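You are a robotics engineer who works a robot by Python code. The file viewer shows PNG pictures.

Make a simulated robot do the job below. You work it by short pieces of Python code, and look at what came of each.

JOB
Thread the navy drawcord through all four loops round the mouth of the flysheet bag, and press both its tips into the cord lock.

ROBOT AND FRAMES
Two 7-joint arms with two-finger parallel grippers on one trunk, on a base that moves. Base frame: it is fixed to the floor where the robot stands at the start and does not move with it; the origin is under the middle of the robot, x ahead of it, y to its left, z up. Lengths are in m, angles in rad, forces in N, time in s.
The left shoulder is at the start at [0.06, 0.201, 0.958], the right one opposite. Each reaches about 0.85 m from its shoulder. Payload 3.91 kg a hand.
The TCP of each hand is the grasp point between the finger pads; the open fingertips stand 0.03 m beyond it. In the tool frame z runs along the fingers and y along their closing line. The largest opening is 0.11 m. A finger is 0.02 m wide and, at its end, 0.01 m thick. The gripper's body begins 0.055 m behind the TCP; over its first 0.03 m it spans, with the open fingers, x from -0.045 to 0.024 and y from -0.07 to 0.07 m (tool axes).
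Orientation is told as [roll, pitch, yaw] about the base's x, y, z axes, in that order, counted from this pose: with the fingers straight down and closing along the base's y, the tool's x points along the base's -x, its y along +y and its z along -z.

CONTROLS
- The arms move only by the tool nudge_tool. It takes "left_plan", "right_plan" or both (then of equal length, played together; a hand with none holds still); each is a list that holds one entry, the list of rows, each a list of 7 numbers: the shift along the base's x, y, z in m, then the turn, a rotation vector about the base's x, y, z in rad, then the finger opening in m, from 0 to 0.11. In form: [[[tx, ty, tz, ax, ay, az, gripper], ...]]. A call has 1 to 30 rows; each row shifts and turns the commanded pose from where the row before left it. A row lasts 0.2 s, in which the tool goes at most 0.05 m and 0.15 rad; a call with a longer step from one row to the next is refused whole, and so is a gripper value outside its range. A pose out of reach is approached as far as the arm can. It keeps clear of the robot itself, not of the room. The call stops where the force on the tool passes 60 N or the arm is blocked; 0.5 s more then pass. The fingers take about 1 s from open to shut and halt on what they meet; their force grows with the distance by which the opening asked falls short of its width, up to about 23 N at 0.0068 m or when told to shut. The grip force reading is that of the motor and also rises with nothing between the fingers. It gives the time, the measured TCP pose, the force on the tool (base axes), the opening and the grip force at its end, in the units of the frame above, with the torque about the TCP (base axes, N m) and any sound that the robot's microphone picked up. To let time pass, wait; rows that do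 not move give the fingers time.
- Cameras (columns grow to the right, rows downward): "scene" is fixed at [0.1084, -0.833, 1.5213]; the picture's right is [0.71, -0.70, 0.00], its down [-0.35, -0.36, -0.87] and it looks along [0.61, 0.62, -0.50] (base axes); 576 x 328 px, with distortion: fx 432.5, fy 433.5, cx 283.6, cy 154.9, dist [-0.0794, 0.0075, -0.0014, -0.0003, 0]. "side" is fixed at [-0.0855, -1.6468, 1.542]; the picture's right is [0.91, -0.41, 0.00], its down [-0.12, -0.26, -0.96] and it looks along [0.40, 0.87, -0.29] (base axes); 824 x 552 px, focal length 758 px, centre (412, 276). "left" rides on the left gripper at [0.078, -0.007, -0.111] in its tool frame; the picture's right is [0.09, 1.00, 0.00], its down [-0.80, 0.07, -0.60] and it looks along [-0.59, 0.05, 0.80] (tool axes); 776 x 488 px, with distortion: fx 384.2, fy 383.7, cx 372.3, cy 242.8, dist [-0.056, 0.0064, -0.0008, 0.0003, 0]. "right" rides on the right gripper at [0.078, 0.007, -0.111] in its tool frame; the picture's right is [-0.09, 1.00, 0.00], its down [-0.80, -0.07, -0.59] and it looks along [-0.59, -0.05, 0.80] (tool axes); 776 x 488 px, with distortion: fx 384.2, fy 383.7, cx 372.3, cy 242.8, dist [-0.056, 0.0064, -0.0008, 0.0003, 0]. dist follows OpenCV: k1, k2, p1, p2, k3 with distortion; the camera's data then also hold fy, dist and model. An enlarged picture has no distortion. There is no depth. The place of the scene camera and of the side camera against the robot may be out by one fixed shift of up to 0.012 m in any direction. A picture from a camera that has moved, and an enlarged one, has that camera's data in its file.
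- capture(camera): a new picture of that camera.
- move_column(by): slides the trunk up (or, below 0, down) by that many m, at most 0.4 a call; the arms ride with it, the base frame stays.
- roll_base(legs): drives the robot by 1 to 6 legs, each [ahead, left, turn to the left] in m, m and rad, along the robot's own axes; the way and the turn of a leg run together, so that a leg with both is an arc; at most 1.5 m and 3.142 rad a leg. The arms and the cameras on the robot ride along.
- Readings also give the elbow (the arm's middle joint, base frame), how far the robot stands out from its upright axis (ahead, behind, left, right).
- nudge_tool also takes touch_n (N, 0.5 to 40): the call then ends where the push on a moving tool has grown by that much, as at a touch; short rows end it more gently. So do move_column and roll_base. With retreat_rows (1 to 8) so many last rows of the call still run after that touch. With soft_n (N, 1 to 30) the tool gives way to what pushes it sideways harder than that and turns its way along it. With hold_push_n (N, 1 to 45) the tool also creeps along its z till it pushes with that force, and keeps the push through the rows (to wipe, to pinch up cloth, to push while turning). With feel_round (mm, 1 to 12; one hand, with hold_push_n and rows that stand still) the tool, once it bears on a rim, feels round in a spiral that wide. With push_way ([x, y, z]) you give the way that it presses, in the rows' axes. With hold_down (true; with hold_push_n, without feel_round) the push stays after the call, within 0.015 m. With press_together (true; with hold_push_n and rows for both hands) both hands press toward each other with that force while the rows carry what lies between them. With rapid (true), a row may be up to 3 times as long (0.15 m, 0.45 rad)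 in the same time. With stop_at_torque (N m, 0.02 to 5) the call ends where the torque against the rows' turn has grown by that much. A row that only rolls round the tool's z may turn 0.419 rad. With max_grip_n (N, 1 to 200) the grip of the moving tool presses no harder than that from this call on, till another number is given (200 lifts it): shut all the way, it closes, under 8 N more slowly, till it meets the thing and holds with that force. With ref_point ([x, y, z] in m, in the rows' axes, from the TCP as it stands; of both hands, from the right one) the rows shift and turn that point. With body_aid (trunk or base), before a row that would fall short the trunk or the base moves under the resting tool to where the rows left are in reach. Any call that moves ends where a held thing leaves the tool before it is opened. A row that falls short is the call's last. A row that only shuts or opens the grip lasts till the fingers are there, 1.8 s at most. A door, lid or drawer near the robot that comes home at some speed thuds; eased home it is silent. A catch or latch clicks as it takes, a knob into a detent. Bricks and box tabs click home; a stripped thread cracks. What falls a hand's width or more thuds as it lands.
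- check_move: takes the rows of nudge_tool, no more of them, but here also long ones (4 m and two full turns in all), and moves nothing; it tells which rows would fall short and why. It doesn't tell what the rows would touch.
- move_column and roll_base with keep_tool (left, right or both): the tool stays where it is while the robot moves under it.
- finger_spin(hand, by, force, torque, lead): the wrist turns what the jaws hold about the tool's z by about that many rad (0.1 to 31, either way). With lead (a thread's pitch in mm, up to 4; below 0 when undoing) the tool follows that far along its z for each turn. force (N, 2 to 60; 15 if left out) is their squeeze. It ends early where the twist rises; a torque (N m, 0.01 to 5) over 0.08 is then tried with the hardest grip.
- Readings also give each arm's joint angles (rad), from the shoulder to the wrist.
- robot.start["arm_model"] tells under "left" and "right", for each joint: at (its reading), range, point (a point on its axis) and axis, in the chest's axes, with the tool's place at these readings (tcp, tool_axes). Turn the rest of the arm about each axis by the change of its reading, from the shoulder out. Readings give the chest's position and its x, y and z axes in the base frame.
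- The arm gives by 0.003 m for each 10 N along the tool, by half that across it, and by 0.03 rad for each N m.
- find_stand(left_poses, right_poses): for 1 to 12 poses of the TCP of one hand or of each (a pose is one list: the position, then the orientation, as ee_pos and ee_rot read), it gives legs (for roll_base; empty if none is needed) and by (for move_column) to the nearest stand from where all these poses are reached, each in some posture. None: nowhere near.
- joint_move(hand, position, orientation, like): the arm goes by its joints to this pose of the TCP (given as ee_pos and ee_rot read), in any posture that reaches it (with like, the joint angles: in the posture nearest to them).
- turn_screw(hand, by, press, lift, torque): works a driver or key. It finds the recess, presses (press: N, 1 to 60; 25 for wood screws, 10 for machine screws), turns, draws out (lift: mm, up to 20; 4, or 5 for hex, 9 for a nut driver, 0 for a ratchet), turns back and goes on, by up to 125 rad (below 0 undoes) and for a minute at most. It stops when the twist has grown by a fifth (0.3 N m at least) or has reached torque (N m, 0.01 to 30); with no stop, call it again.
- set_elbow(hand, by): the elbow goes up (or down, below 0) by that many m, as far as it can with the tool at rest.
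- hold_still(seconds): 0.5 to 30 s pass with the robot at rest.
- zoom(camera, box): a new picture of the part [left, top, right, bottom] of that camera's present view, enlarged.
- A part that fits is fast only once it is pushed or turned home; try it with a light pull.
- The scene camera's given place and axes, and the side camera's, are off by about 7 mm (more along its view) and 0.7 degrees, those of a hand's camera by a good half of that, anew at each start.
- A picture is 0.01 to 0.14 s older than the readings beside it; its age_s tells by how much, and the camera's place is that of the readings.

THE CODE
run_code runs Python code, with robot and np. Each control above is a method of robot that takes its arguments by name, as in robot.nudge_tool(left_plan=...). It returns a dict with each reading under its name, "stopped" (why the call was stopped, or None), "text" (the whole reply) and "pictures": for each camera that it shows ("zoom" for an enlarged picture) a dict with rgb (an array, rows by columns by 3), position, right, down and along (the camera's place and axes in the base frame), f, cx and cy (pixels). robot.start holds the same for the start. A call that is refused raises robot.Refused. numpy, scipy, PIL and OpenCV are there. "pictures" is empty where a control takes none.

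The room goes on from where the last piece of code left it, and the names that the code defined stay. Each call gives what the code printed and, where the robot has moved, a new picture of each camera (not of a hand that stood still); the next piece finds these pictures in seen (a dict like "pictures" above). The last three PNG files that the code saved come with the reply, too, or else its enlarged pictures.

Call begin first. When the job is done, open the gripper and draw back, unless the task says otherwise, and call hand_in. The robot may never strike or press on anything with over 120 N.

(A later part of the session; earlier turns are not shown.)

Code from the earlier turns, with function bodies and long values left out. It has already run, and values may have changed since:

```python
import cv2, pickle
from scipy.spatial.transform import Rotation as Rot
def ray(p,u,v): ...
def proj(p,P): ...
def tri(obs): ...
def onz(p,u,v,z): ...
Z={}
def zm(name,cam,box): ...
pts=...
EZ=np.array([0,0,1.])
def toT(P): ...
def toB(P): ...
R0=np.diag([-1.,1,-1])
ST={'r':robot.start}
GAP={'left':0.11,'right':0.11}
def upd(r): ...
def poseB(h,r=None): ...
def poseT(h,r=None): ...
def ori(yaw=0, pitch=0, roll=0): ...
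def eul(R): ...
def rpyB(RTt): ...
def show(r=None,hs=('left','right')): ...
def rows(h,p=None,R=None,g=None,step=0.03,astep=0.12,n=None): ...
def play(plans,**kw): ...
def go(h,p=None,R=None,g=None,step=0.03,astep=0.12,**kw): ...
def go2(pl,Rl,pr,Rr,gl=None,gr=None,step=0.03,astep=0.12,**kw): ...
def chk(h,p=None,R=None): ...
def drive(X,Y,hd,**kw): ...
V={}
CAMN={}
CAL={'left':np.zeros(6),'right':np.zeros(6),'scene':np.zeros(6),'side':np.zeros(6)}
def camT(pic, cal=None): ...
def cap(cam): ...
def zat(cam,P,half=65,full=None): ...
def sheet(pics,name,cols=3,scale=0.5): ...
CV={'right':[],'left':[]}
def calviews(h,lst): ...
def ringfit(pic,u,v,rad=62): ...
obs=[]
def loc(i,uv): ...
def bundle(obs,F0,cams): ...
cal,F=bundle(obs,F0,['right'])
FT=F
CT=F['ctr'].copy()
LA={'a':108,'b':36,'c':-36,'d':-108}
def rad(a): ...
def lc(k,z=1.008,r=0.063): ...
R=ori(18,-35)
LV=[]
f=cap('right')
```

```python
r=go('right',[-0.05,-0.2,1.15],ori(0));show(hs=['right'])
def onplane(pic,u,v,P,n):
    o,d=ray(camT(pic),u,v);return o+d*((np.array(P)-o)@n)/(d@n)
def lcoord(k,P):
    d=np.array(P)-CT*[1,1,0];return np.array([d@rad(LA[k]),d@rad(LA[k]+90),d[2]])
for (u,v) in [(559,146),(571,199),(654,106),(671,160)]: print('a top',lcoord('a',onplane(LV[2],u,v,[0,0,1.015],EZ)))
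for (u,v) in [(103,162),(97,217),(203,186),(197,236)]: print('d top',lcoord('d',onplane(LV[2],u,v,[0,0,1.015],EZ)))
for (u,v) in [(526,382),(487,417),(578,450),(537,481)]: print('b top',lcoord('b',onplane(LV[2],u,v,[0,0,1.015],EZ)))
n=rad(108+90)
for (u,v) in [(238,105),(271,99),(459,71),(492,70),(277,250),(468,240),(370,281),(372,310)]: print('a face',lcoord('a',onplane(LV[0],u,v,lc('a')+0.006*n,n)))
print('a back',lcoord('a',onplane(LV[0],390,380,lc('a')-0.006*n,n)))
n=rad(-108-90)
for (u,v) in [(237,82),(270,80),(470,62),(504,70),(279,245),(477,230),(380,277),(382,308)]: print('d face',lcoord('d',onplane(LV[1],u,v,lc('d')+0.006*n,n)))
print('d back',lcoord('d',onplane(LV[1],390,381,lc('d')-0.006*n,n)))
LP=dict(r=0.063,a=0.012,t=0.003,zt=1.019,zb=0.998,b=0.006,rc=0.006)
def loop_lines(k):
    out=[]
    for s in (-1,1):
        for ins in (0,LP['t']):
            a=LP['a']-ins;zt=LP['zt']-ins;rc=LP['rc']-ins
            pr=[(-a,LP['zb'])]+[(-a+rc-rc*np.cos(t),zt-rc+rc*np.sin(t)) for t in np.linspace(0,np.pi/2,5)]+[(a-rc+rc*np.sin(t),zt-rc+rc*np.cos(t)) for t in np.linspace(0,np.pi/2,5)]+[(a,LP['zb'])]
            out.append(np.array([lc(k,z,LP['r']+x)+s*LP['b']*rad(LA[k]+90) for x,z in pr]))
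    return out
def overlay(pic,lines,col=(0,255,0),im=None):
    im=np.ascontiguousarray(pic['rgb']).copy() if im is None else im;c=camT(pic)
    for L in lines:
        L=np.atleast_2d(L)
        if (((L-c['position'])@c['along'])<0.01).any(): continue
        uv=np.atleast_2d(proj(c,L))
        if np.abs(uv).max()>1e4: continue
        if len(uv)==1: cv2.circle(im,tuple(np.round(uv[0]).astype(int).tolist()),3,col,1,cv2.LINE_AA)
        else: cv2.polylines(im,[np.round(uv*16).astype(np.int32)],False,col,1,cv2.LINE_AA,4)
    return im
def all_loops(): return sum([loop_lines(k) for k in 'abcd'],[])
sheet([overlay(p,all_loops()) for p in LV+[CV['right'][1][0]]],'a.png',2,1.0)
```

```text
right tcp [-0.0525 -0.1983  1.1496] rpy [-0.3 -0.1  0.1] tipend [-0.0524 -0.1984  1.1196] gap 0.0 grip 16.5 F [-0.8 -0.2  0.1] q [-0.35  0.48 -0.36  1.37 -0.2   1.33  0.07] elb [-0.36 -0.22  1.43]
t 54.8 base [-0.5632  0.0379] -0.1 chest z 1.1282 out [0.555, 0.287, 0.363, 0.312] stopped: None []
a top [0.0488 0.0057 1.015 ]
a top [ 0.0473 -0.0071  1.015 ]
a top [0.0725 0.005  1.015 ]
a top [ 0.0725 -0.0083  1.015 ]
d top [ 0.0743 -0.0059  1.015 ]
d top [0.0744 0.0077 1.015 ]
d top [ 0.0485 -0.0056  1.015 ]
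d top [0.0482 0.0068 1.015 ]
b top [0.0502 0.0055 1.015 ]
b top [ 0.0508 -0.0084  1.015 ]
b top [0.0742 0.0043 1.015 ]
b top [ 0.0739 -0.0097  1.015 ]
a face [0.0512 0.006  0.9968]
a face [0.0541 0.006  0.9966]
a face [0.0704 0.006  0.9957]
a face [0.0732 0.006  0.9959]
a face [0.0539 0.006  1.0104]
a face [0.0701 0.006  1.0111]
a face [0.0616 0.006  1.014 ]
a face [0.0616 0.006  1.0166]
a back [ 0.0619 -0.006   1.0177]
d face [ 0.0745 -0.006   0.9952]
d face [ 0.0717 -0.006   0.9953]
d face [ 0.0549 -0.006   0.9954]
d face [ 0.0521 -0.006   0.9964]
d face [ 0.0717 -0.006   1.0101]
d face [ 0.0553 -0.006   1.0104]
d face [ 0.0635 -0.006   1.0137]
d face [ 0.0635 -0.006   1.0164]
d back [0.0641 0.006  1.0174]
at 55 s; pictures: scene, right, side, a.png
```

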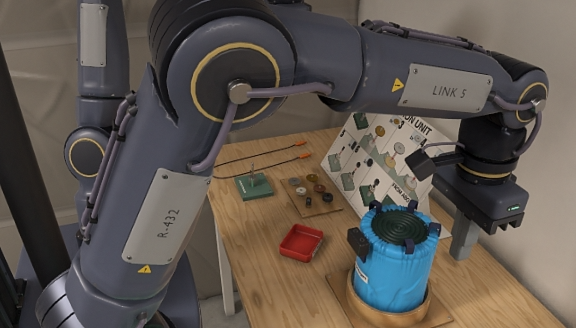

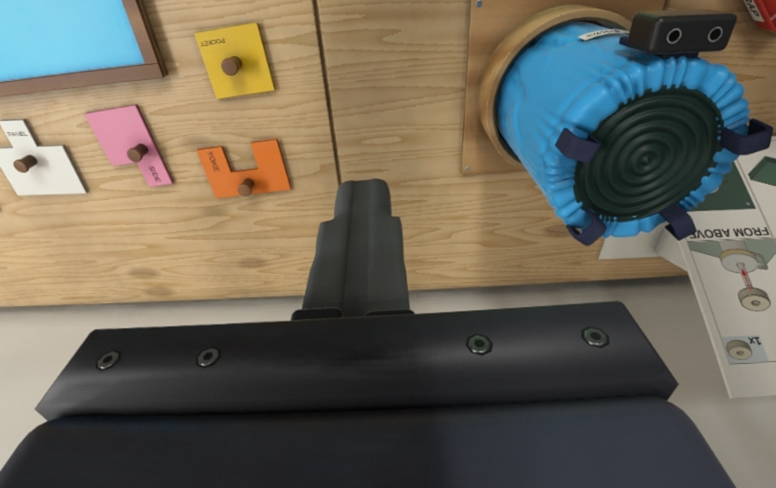

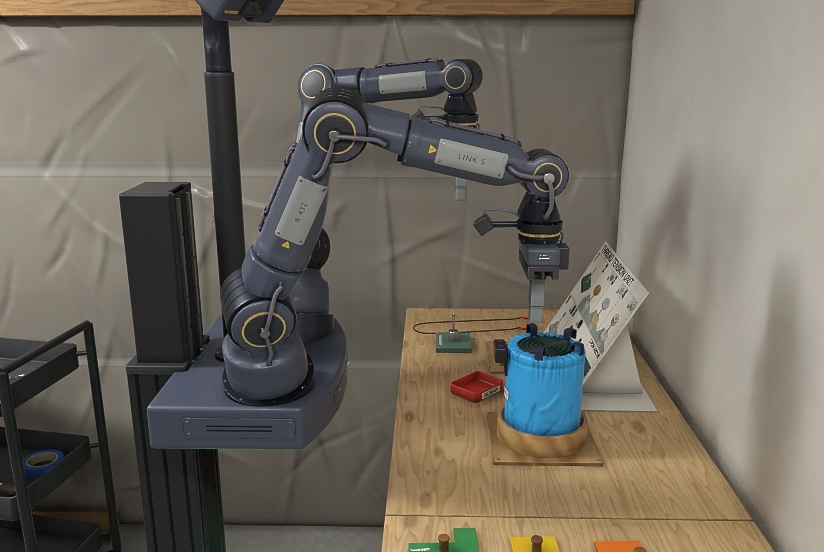

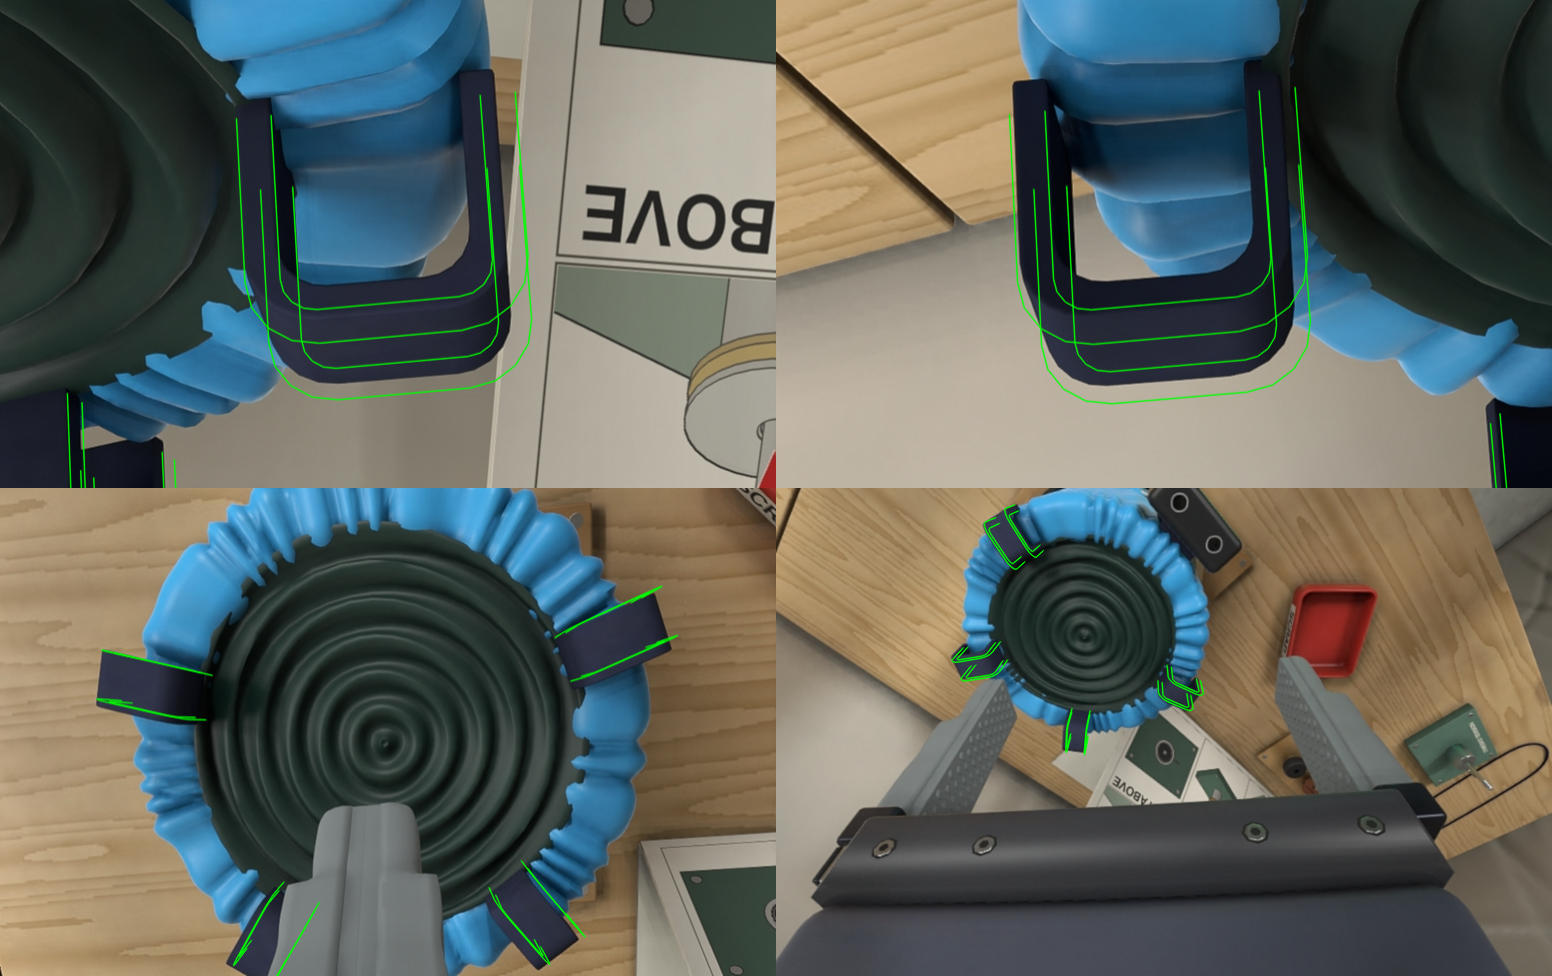

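```python
LA={'a':107.3,'b':35.3,'c':-36.7,'d':-108.7}
LP=dict(r=0.0625,a=0.0111,t=0.0029,zt=1.017,zb=0.996,b=0.0066,rc=0.006)
def lc(k,z=1.006,r=0.0625): 
    p=CT+r*rad(LA[k]);p[2]=z;return p
r=go('right',[-0.15,-0.24,1.2],ori(0),g=0.04)
calviews('left',[(0,0,0.02,1.09),(-50,0,0.03,1.09),(-100,0,0.04,1.09),(0,-25,-0.06,1.09),(50,0,0.03,1.09),(100,0,0.04,1.09)])
sheet([v[1] for v in CV['left']],'a.png');sheet([v[2] for v in CV['left']],'b.png')
```

```text
left tcp [-0.0311 -0.0006  1.0886] rpy [ 0.   0.1 -0. ] tipend [-0.0312 -0.0006  1.0586] gap 0.1102 grip 0.1 F [ 0.  -1.  -0.6] q [-0.54  0.9  -0.01  1.11 -0.3   1.32  0.64] elb [-0.28  0.18  1.37]
t 59.3 base [-0.5632  0.0379] -0.1 chest z 1.1279 out [0.585, 0.287, 0.296, 0.361] stopped: None []
left tcp [-0.0303 -0.0224  1.0917] rpy [  0.2  -0.1 -49.8] tipend [-0.0301 -0.0224  1.0617] gap 0.1102 grip 0.1 F [-0.1  0.2  0.3] q [-0.49  0.95  0.16  1.05 -0.43  1.38 -0.13] elb [-0.26  0.18  1.36]
t 61.5 base [-0.5632  0.0379] -0.1 chest z 1.1279 out [0.593, 0.287, 0.295, 0.361] stopped: None []
left tcp [-0.0565 -0.0384  1.0883] rpy [  -0.4    0.1 -100.6] tipend [-0.0567 -0.0383  1.0583] gap 0.1102 grip 0.0 F [-0.1 -0.4  0. ] q [-0.45  0.94  0.34  1.12 -0.55  1.38 -0.89] elb [-0.26  0.19  1.35]
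t 63.4 base [-0.5632  0.0379] -0.1 chest z 1.1279 out [0.578, 0.287, 0.294, 0.361] stopped: None []
left tcp [-0.1048 -0.0013  1.0915] rpy [ -0.  -25.4   0.3] tipend [-0.0919 -0.0012  1.0644] gap 0.1102 grip 0.1 F [ 0.5 -0.1  0.2] q [-0.88  0.61 -0.2   1.75 -0.65  0.77  1.12] elb [-0.38  0.19  1.44]
t 66.8 base [-0.5632  0.0379] -0.1 chest z 1.1266 out [0.48, 0.287, 0.298, 0.361] stopped: None []
left tcp [-0.0318  0.0236  1.089 ] rpy [ 0.1  0.3 50.2] tipend [-0.0319  0.0235  1.059 ] gap 0.1102 grip 0.1 F [ 0.2  0.7 -0.3] q [-0.62  0.86 -0.22  1.17 -0.15  1.28  1.39] elb [-0.29  0.17  1.39]
t 69.0 base [-0.5632  0.0379] -0.1 chest z 1.1263 out [0.591, 0.287, 0.297, 0.361] stopped: None []
left tcp [-0.0571  0.0395  1.09  ] rpy [ 0.1 -0.1 99.8] tipend [-0.0571  0.0395  1.06  ] gap 0.1102 grip 0.0 F [0.5 0.5 0.5] q [-0.75  0.8  -0.43  1.32 -0.02  1.22  2.17] elb [-0.32  0.16  1.41]
t 71.1 base [-0.5632  0.0379] -0.1 chest z 1.1263 out [0.577, 0.287, 0.298, 0.361] stopped: None []
at 71 s; pictures: scene, right, left, side, a.png, b.png
```

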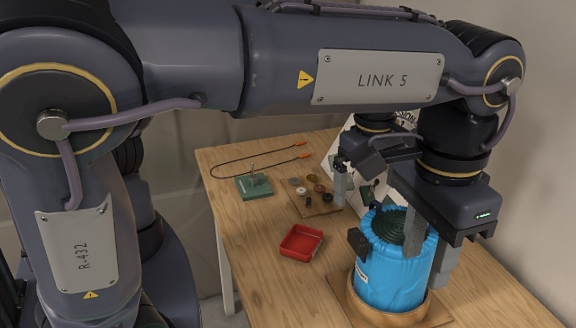

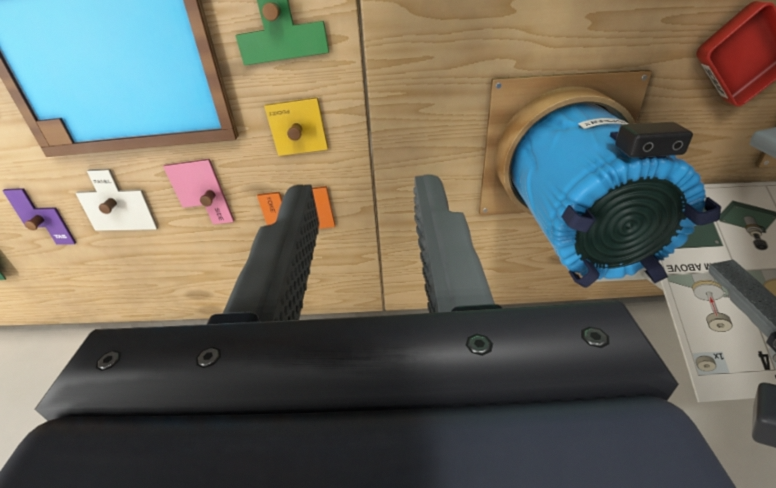

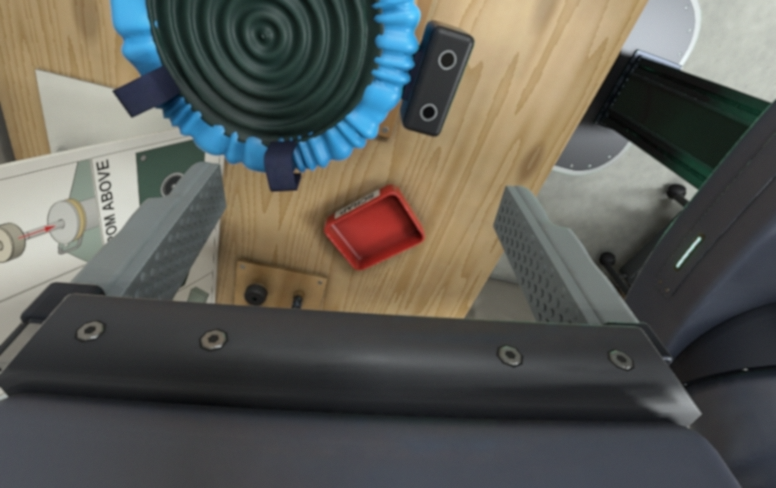

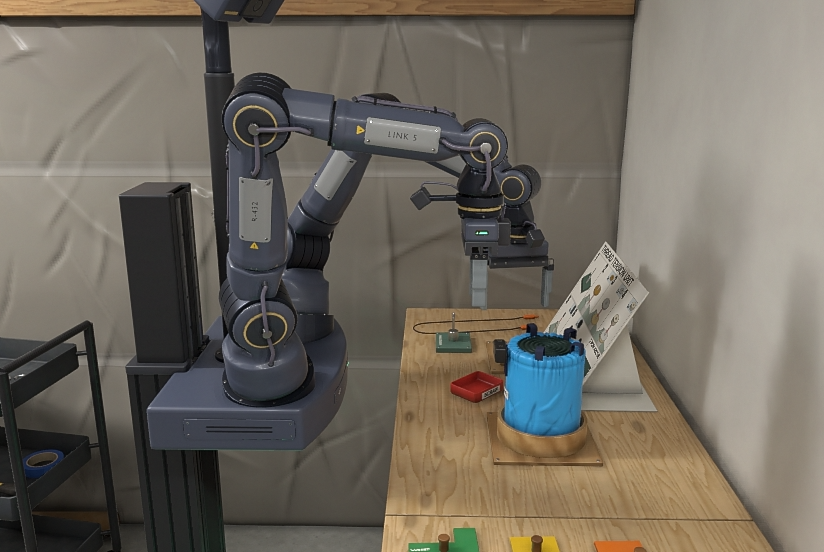

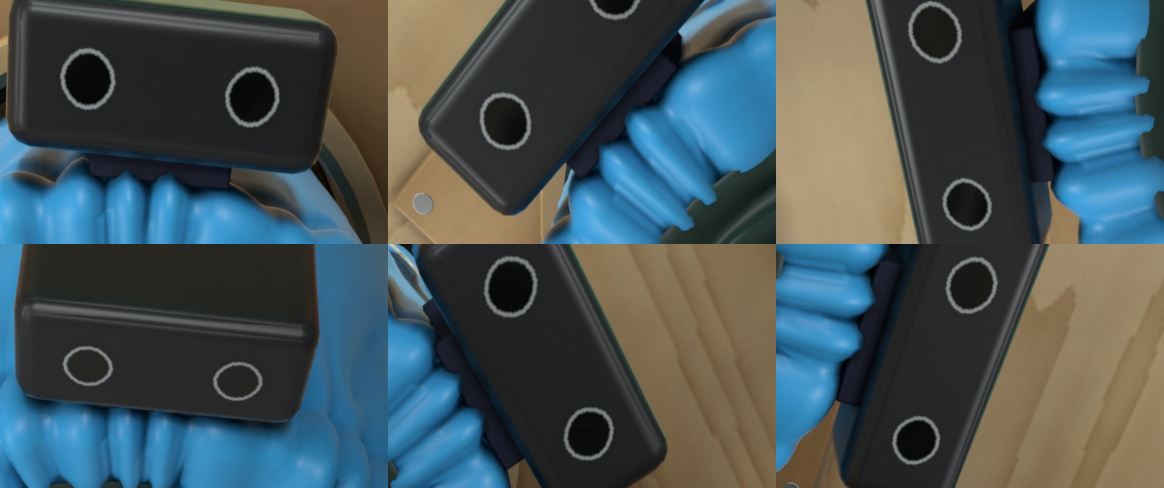

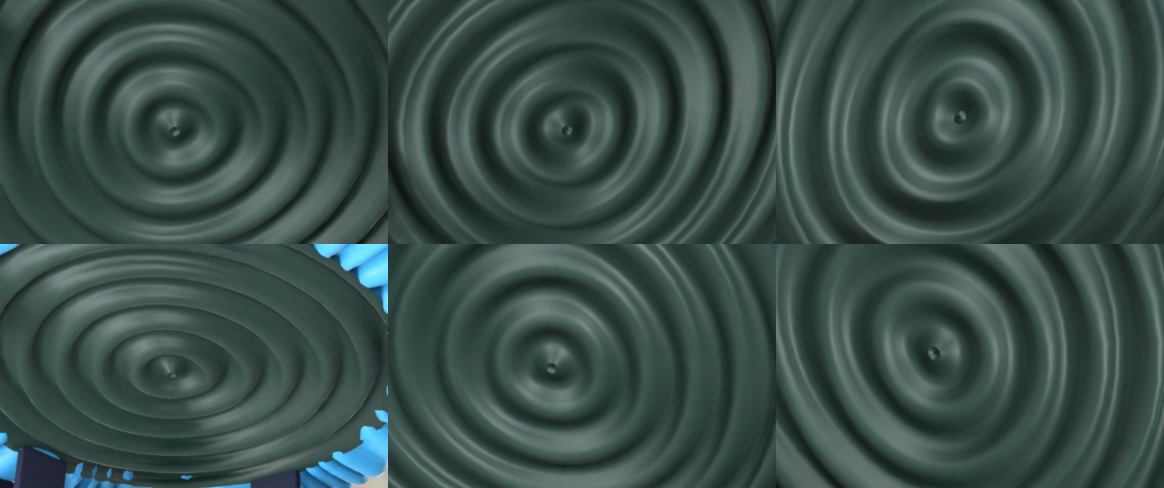

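```python
hl={0:((252,96),(88,78)),1:(None,(505,120)),2:((935,32),(967,204)),3:((238,381),(87,365)),4:((589,433),(511,286)),5:((916,440),(972,285))}
cd={0:(175.5,131),1:(567.5,131),2:(960,117.5),3:(172,373.5),4:(551,368.5),5:(934.5,353)}
for i,(a,b) in hl.items():
    for k,uv in (('hL',a),('hR',b)):
        if uv is None: continue
        u,v,ax=ringfit(CV['left'][i][1],*loc(i,uv),rad=68);print(i,k,round(u,1),round(v,1),np.round(ax,1));obs.append((CV['left'][i][1],k,u,v))
for i,uv in cd.items(): obs.append((CV['left'][i][2],'ctr',*loc(i,uv)))
LV[2]['cam']='right';obs.append((LV[2],'ctr',385,256))
sc=dict(Z['sc1']);sc['cam']='scene';si=dict(Z['si1']);si['cam']='side'
for k,kk in (('h_far','hL'),('h_near','hR'),('ctr','ctr')):
    obs.append((sc,kk,*pts[k][0]));obs.append((si,kk,*pts[k][1]))
cal,F=bundle(obs,FT,['right','left','scene','side'])
CAL.update(cal);FT=F;LK=(F['hL']+F['hR'])/2;CT=F['ctr'].copy()
r=go('left',[-0.15,0.2,1.2],ori(0),g=0.04);show()
```

```text
0 hL 504.1 193.4 [ 97.9 111.1]
0 hR 175.1 157.3 [ 99.5 112.4]
1 hR 234.3 241.7 [ 93.7 108.3]
2 hL 317.5 64.2 [ 94.7 114.5]
2 hR 381.8 407.8 [86.1 98.1]
3 hL 475.2 273.8 [70.4 89.9]
3 hR 175.3 243.2 [71.5 90.9]
4 hL 401.0 378.5 [ 89.1 100.8]
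4 hR 245.0 85.0 [ 97.4 114.6]
5 hL 279.9 391.6 [83.4 92. ]
5 hR 390.8 82.3 [ 91.1 106.8]
right [ 0.0025 -0.002  -0.0006  0.0019  0.0024 -0.0062] sd [0.001  0.001  0.0011 0.0043 0.0041 0.0036]
left [ 0.0033  0.      0.0048  0.0077  0.0057 -0.0029] sd [0.0009 0.001  0.001  0.0042 0.0041 0.0037]
scene [-0.0042  0.0009 -0.0075 -0.0052 -0.0007 -0.0035] sd [0.0045 0.005  0.0046 0.0064 0.0057 0.0063]
side [-0.001   0.001  -0.0037 -0.0057  0.0001 -0.0078] sd [0.0056 0.0056 0.0053 0.004  0.0039 0.0063]
hL [-0.0847  0.0167  1.0013] sd [0.0002 0.0001 0.0006]
hR [-0.0848 -0.0094  1.0014] sd [0.0001 0.0001 0.0006]
ctr [0.0019 0.0034 0.9979] sd [0.0003 0.0002 0.0006]
res mm [-0.46  0.09 -0.47  0.19  0.26  0.43  0.35  0.5  -0.87 -0.37 -0.93 -0.42
  0.03  0.78  0.04  0.85  0.83 -0.37  0.87 -0.21  0.16 -0.1   0.17 -0.13
 -0.45  0.03  0.05  0.38 -1.59 -0.52 -0.03  0.14  0.05  0.57  1.1  -0.74
 -0.67  0.2  -0.53  0.27 -0.4  -0.46 -1.1   0.1  -1.1   0.08  0.83 -0.28
  0.81 -0.28  0.91  0.55  0.86  0.52  0.74 -0.06  0.76 -0.02 -0.7  -0.2
 -0.66 -0.74 -1.33  0.29  0.59 -0.18  0.57  0.48  0.61 -0.33  0.97 -1.19
 -0.4   0.06 -0.1  -0.04  0.07  0.03 -0.17  0.14  0.31 -0.09  0.27 -0.1 ]
left tcp [-0.1459  0.1991  1.1995] rpy [-0.2  0.1 -0.2] tipend [-0.1459  0.199   1.1695] gap 0.0404 grip 0.0 F [ 0.8 -0.2 -0.5] q [-0.49  0.23 -0.17  1.61 -0.29  1.43  0.38] elb [-0.43  0.32  1.45]
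right tcp [-0.1478 -0.2417  1.1989] rpy [0.1 0.  0.1] tipend [-0.1478 -0.2417  1.1689] gap 0.0399 grip 0.0 F [0.2 0.2 0.4] q [-0.39  0.14 -0.38  1.59 -0.3   1.43  0.06] elb [-0.46 -0.26  1.45]
t 74.7 base [-0.5632  0.0379] -0.1 chest z 1.1268 out [0.464, 0.287, 0.35, 0.36] stopped: None []
at 75 s; pictures: scene, left, side
```

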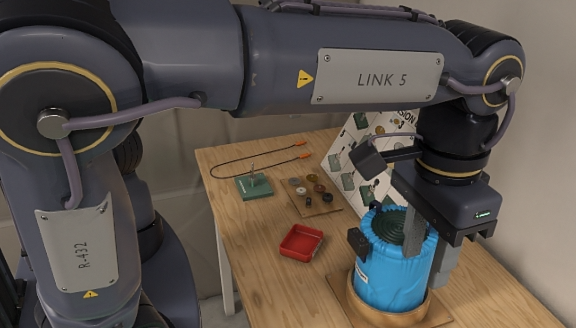

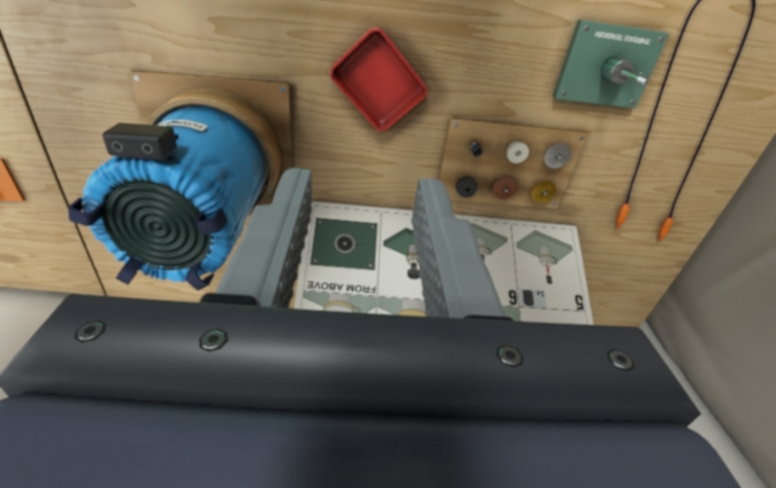

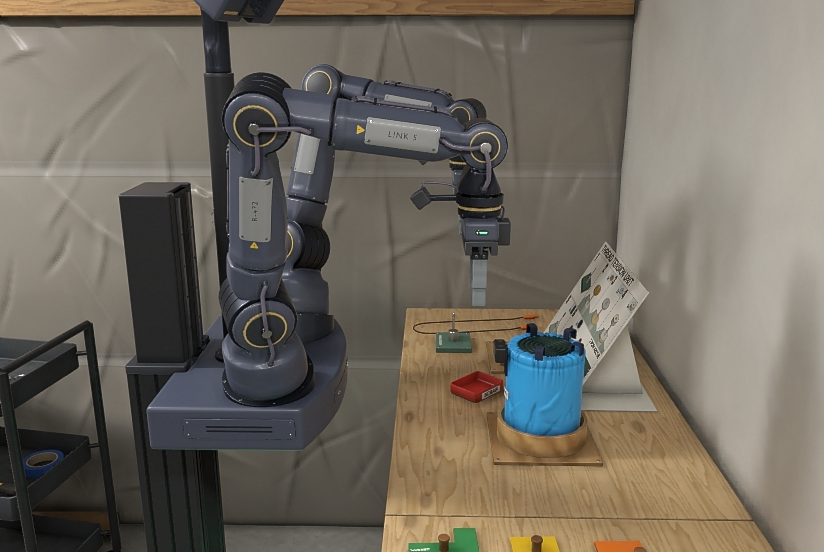

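```python
# mean nominal mounts, and a pose filter against reading noise
for h in ('left','right'):
    ps=[];Rs=[]
    for f,a,b in CV[h]:
        p,R=f['tcp'];c=camT(f,np.zeros(6));ps.append(R.T@(c['position']-p));Rs.append(R.T@np.stack([c['right'],c['down'],c['along']],1))
    CAMN[h]=(np.mean(ps,0),Rot.from_matrix(np.array(Rs)).mean().as_matrix());print(CAMN[h])
def rawB(h,r=None):
    r=r or ST['r']
    return np.array(r[h+'_ee_pos'],float),Rot.from_euler('xyz',r[h+'_ee_rot']).as_matrix()@R0
EST={}
def reset_est(hs=('left','right')):
    for h in hs: p,R=rawB(h);EST[h]=[p,R,1]
reset_est()
def poseB(h,r=None): return EST[h][0].copy(),EST[h][1].copy()
def filt(h,rr=None):
    p,R,n=EST[h]
    for x in rr or []:
        p=p+np.array(x[:3]);R=Rot.from_rotvec(x[3:6]).as_matrix()@R
    pm,Rm=rawB(h);e=pm-p;w=Rot.from_matrix(Rm@R.T).as_rotvec()
    big=sum(np.linalg.norm(x[:3])+0.2*np.linalg.norm(x[3:6]) for x in rr or [])
    if big>0.05: n=min(n,1)
    if np.linalg.norm(e)>0.003 or np.linalg.norm(w)>0.015: n=0
    n=min(n+1,5)
    EST[h]=[p+e/n,Rot.from_rotvec(w/n).as_matrix()@R,n]
def upd(r,plans=None):
    if 'left_ee_pos' in r:
        ST['r']=r
        for h in ('left','right'):
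            if plans is None or (r['stopped'] and h in plans): reset_est([h])
            else: filt(h,plans.get(h))
    return r
def play(plans,**kw):
    n=max(len(v) for v in plans.values())
    for h in plans:
        plans[h]=plans[h]+[[0,0,0,0,0,0,plans[h][-1][6]]]*(n-len(plans[h]))
    for i in range(0,n,30):
        pl={h:v[i:i+30] for h,v in plans.items()}
        r=upd(robot.nudge_tool(**{h+'_plan':[v] for h,v in pl.items()},**kw),pl)
        for h in plans: GAP[h]=pl[h][-1][6]
        for l in r['text'].split('\n'):
            if any(w in l.lower() for w in ('sound','click','thud','short','heard','left the','microph')): print('>>',l)
        if r['stopped']: print('STOPPED',r['stopped']);break
    return r
def hold(s=0.6):
    r=upd(robot.hold_still(seconds=s),{});return r
def grip(h,g,n=3,**kw): return play({h:[[0,0,0,0,0,0,g]]*n},**kw)
def fixpic(pic,cam):
    pic=dict(pic);pic['cam']=cam
    if cam in('left','right'):
        pic['tcp']=poseT(cam);p,R=poseB(cam);Rc=R@CAMN[cam][1]
        pic.update(position=p+R@CAMN[cam][0],right=Rc[:,0],down=Rc[:,1],along=Rc[:,2])
    return pic
def cap(cam): return fixpic(robot.capture(camera=cam)['pictures'][cam],cam)
def zat(cam,P,half=65,full=None):
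    full=full or cap(cam)
    u,v=proj(camT(full),P);H,W=full['rgb'].shape[:2]
    hh=half*H/W
    u=np.clip(u,half,W-half);v=np.clip(v,hh,H-hh)
    return fixpic(robot.zoom(camera=cam,box=[float(u-half),float(v-hh),float(u+half),float(v+hh)])['pictures']['zoom'],cam)
r=go2([-0.17,0.15,1.2],ori(0),[-0.17,-0.18,1.2],ori(0))
r=drive(-0.56,0.41,12);show()
```

```text
(array([ 0.078 , -0.007 , -0.1125]), array([[ 0.0885, -0.8008, -0.5924],
       [ 0.9961,  0.0713,  0.0524],
       [ 0.0003, -0.5947,  0.8039]]))
(array([ 0.0782,  0.007 , -0.1115]), array([[-0.0875, -0.801 , -0.5922],
       [ 0.9962, -0.0707, -0.0516],
       [-0.0005, -0.5944,  0.8041]]))
left tcp [-0.199   0.5944  1.2004] rpy [ 0.2  0.1 12. ] tipend [-0.1991  0.5945  1.1704] gap 0.0404 grip 0.0 F [-0.4  0.   0.4] q [-0.59  0.23 -0.11  1.66 -0.29  1.43  0.55] elb [-0.49  0.7   1.45]
right tcp [-0.1309  0.2728  1.1995] rpy [ 0.1 -0.1 11.8] tipend [-0.1308  0.2729  1.1695] gap 0.0399 grip 0.0 F [-0.1 -0.2  0.4] q [-0.51  0.11 -0.29  1.69 -0.31  1.43  0.27] elb [-0.41  0.13  1.45]
t 78.9 base [-0.5594  0.4048] 11.8 chest z 1.1279 out [0.442, 0.287, 0.344, 0.367] stopped: None []
at 79 s; pictures: scene, right, left, side
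```

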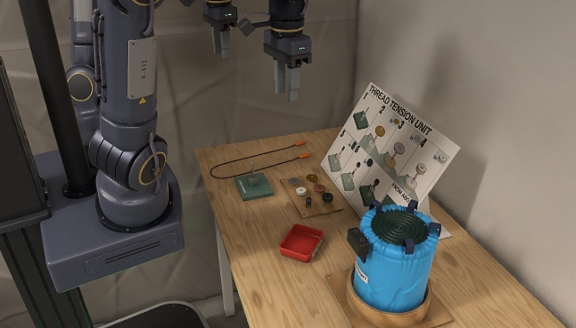

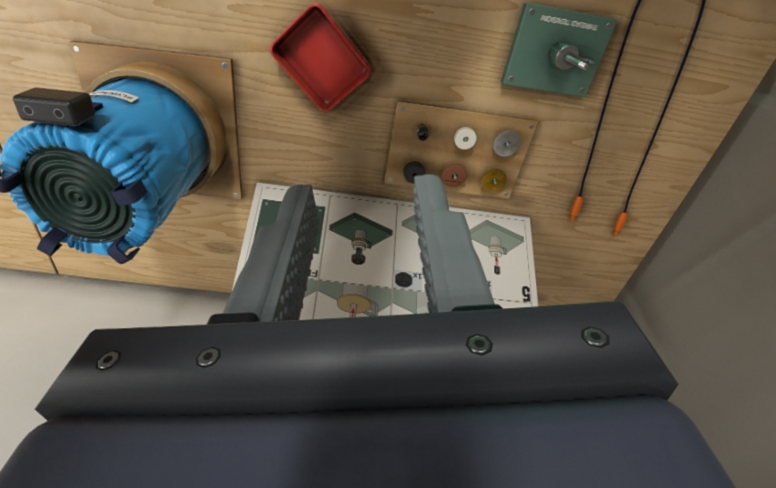

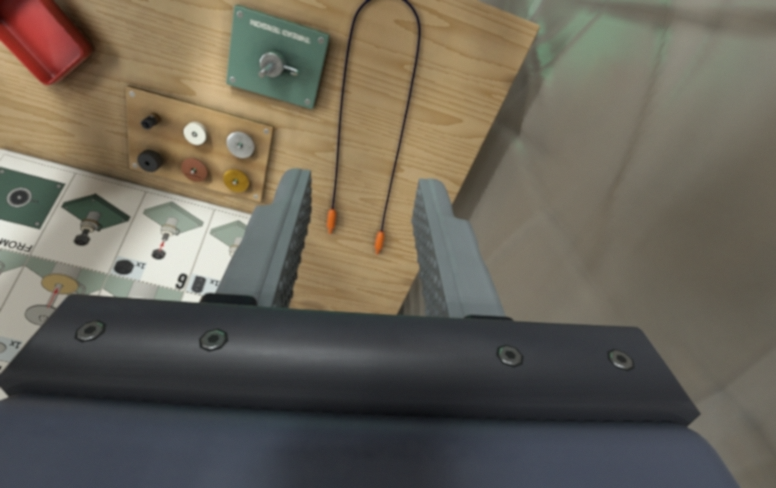

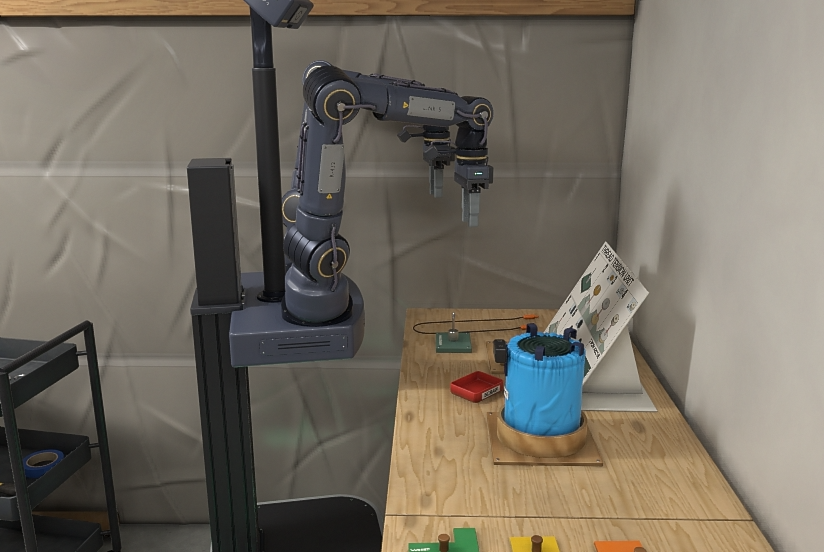

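```python
fl,fr=cap('left'),cap('right')
def triT(o): return tri([(camT(p),u,v) for p,u,v in o])
T2=triT([(fl,331.5,219),(fr,576.5,206)]);T1=triT([(fl,380,241),(fr,621,222)]);print(T1,T2)
r=drive(-0.525,0.405,12);show()
chk('left',[0.06,0.68,0.90],ori(0))
print(robot.check_move(left_plan=[rows('left',[0.06,0.68,0.95],ori(-90),n=10)+[[0,0,-0.011,0,0,-np.pi/20,0.04]]*10])['text'])
chk('right',[0.045,0.595,0.835],ori(0))
```

```text
(array([0.0624, 0.6956, 0.8153]), [0.0003, 0.0003]) (array([0.0454, 0.6124, 0.8136]), [0.0008, 0.0008])
left tcp [-0.164   0.5969  1.201 ] rpy [ 0.2  0.1 12. ] tipend [-0.164  0.597  1.171] gap 0.0404 grip 0.1 F [ 0.2  0.4 -0.4] q [-0.59  0.23 -0.11  1.65 -0.29  1.43  0.55] elb [-0.46  0.7   1.45]
right tcp [-0.0958  0.2742  1.2   ] rpy [ 0.1 -0.1 11.8] tipend [-0.0958  0.2743  1.17  ] gap 0.0399 grip 0.0 F [ 0.3  1.  -0.6] q [-0.51  0.12 -0.29  1.68 -0.31  1.43  0.27] elb [-0.37  0.13  1.45]
t 80.1 base [-0.5269  0.4016] 11.7 chest z 1.1251 out [0.443, 0.287, 0.344, 0.367] stopped: None []
every row is in reach
every row is in reach
every row is in reach
at 80 s; pictures: scene, right, left, side
```

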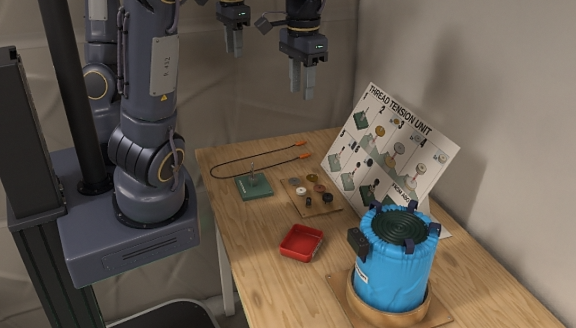

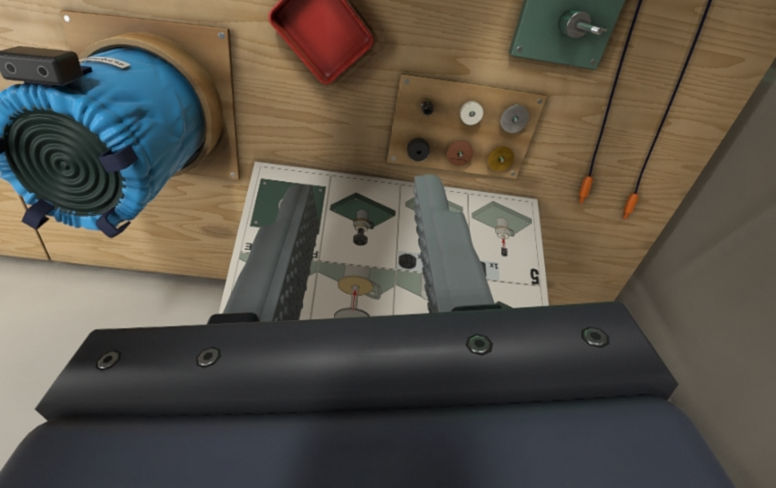

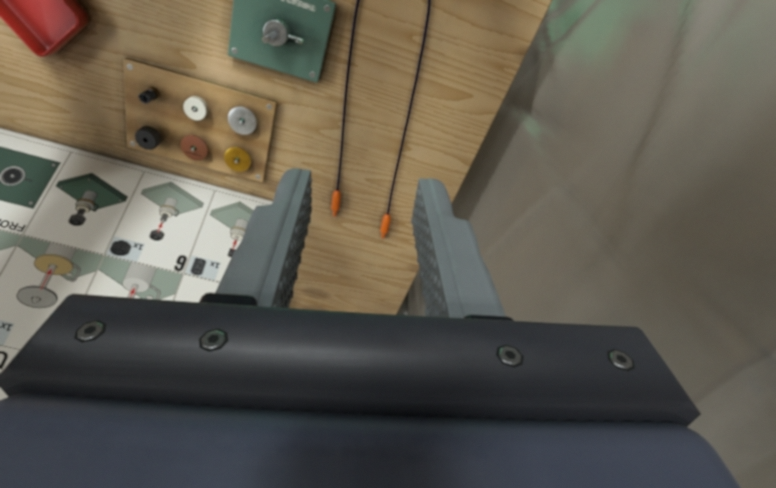

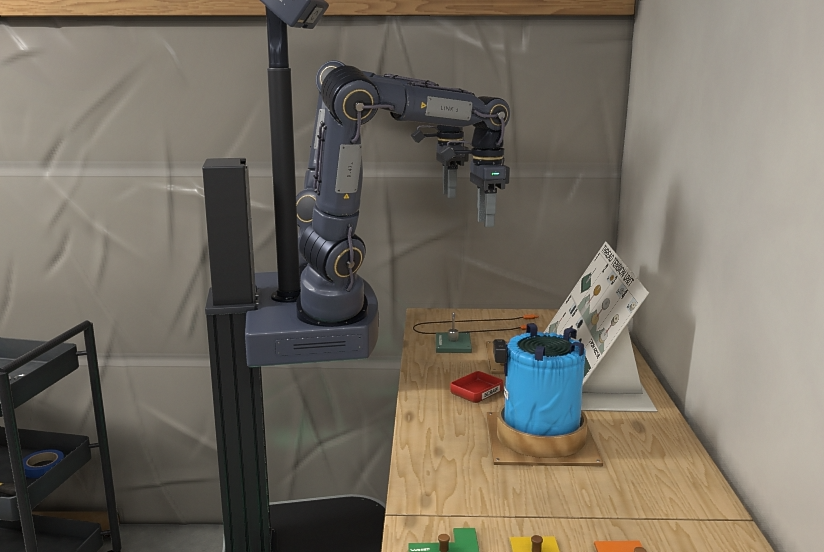

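```python
r=go('left',[-0.02,0.66,1.05],ori(0),g=0.03);show(hs=['left'])
r=go('left',[0.0,0.66,1.0],ori(-90));show(hs=['left'])
r=go('left',[0.02,0.67,0.98],ori(-178));show(hs=['left'])
r=go('left',[0.04,0.695,0.885],ori(-178));show(hs=['left'])
V['t1a']=zat('left',T1[0],80)
V['t1s']=zat('side',T1[0],68)
```

```text
left tcp [-0.0235  0.6588  1.0513] rpy [0.1 0.1 0.3] tipend [-0.0236  0.6588  1.0213] gap 0.0304 grip 0.1 F [ 0.   0.4 -0.7] q [-0.28  0.71 -0.13  1.37 -0.28  1.14  0.11] elb [-0.31  0.69  1.39]
t 82.8 base [-0.527   0.4017] 11.7 chest z 1.1251 out [0.593, 0.287, 0.294, 0.367] stopped: None []
left tcp [0.0031 0.6624 0.9971] rpy [ -0.1  -0.2 -90.4] tipend [0.003  0.6623 0.9671] gap 0.0304 grip 0.0 F [ 0.2 -0.8  0.1] q [-0.04  0.85  0.19  1.31 -0.55  1.12 -1.33] elb [-0.27  0.73  1.34]
t 86.3 base [-0.527   0.4017] 11.7 chest z 1.1251 out [0.629, 0.287, 0.341, 0.367] stopped: None []
left tcp [0.0176 0.6676 0.9822] rpy [   0.3   -0.2 -178.1] tipend [0.0175 0.6674 0.9522] gap 0.0304 grip 0.1 F [-0.9 -0.7 -0.3] q [ 0.12  0.96  0.47  1.24 -0.78  1.21 -2.77] elb [-0.26  0.76  1.3 ]
t 89.2 base [-0.527   0.4017] 11.7 chest z 1.1251 out [0.687, 0.287, 0.379, 0.367] stopped: None []
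left tcp [0.0411 0.695  0.8846] rpy [   0.    0. -178.] tipend [0.0411 0.6949 0.8547] gap 0.0304 grip 0.1 F [-0.9  0.3 -0.3] q [ 0.17  1.16  0.4   1.11 -0.84  1.08 -2.83] elb [-0.23  0.77  1.24]
t 90.5 base [-0.527   0.4016] 11.7 chest z 1.1251 out [0.715, 0.287, 0.375, 0.368] stopped: None []
at 90 s; pictures: scene, left, side, 126_zoom.png, 128_zoom.png
```

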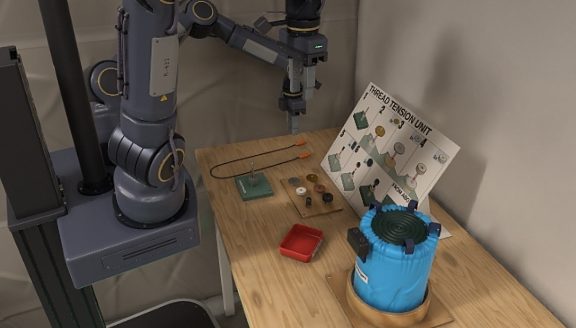

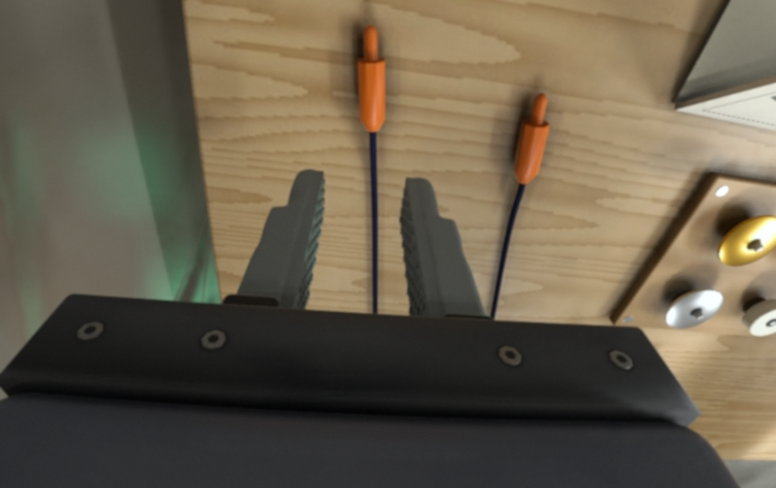

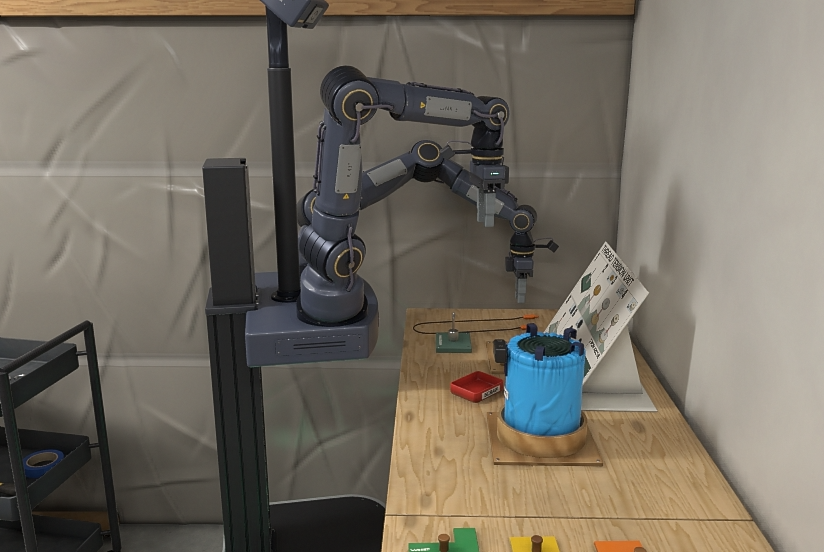

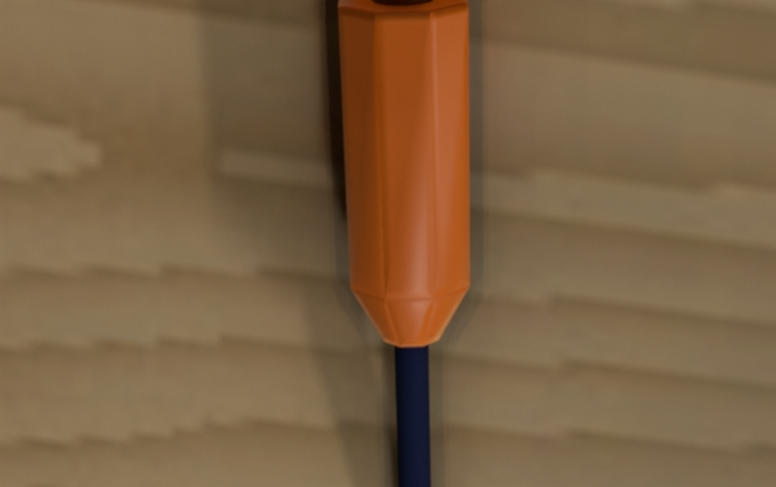

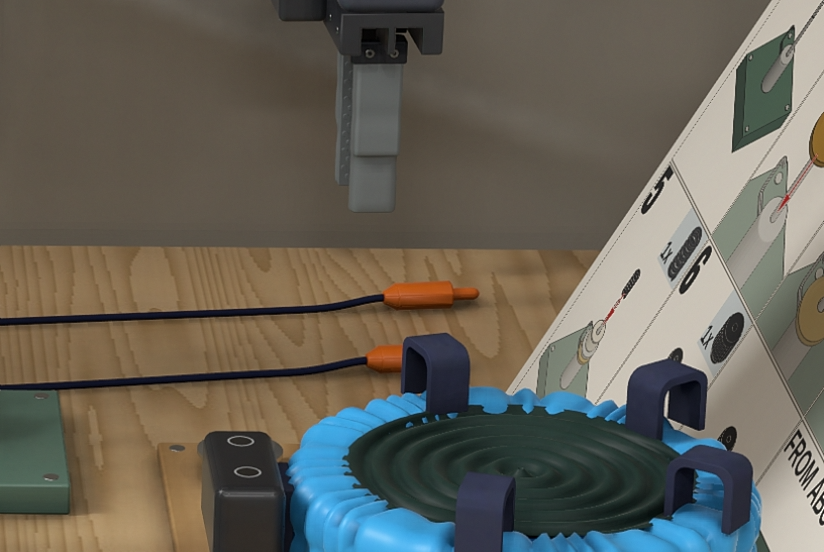

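```python
V['t1b']=zat('left',T1[0]+[0.012,0,0],110)
r=go('left',[0.04,0.696,0.853],ori(-178));show(hs=['left'])
V['t1c']=zat('left',T1[0]+[0.008,0,0],120)
```

```text
left tcp [0.0395 0.6957 0.8533] rpy [   0.    0. -178.] tipend [0.0395 0.6957 0.8233] gap 0.0304 grip 0.0 F [ 0.4 -0.5 -0.6] q [ 0.18  1.21  0.38  1.1  -0.86  1.03 -2.83] elb [-0.22  0.77  1.22]
t 91.3 base [-0.527   0.4016] 11.7 chest z 1.1251 out [0.713, 0.287, 0.373, 0.368] stopped: None []
at 91 s; pictures: scene, left, side, 131_zoom.png, 134_zoom.png
```

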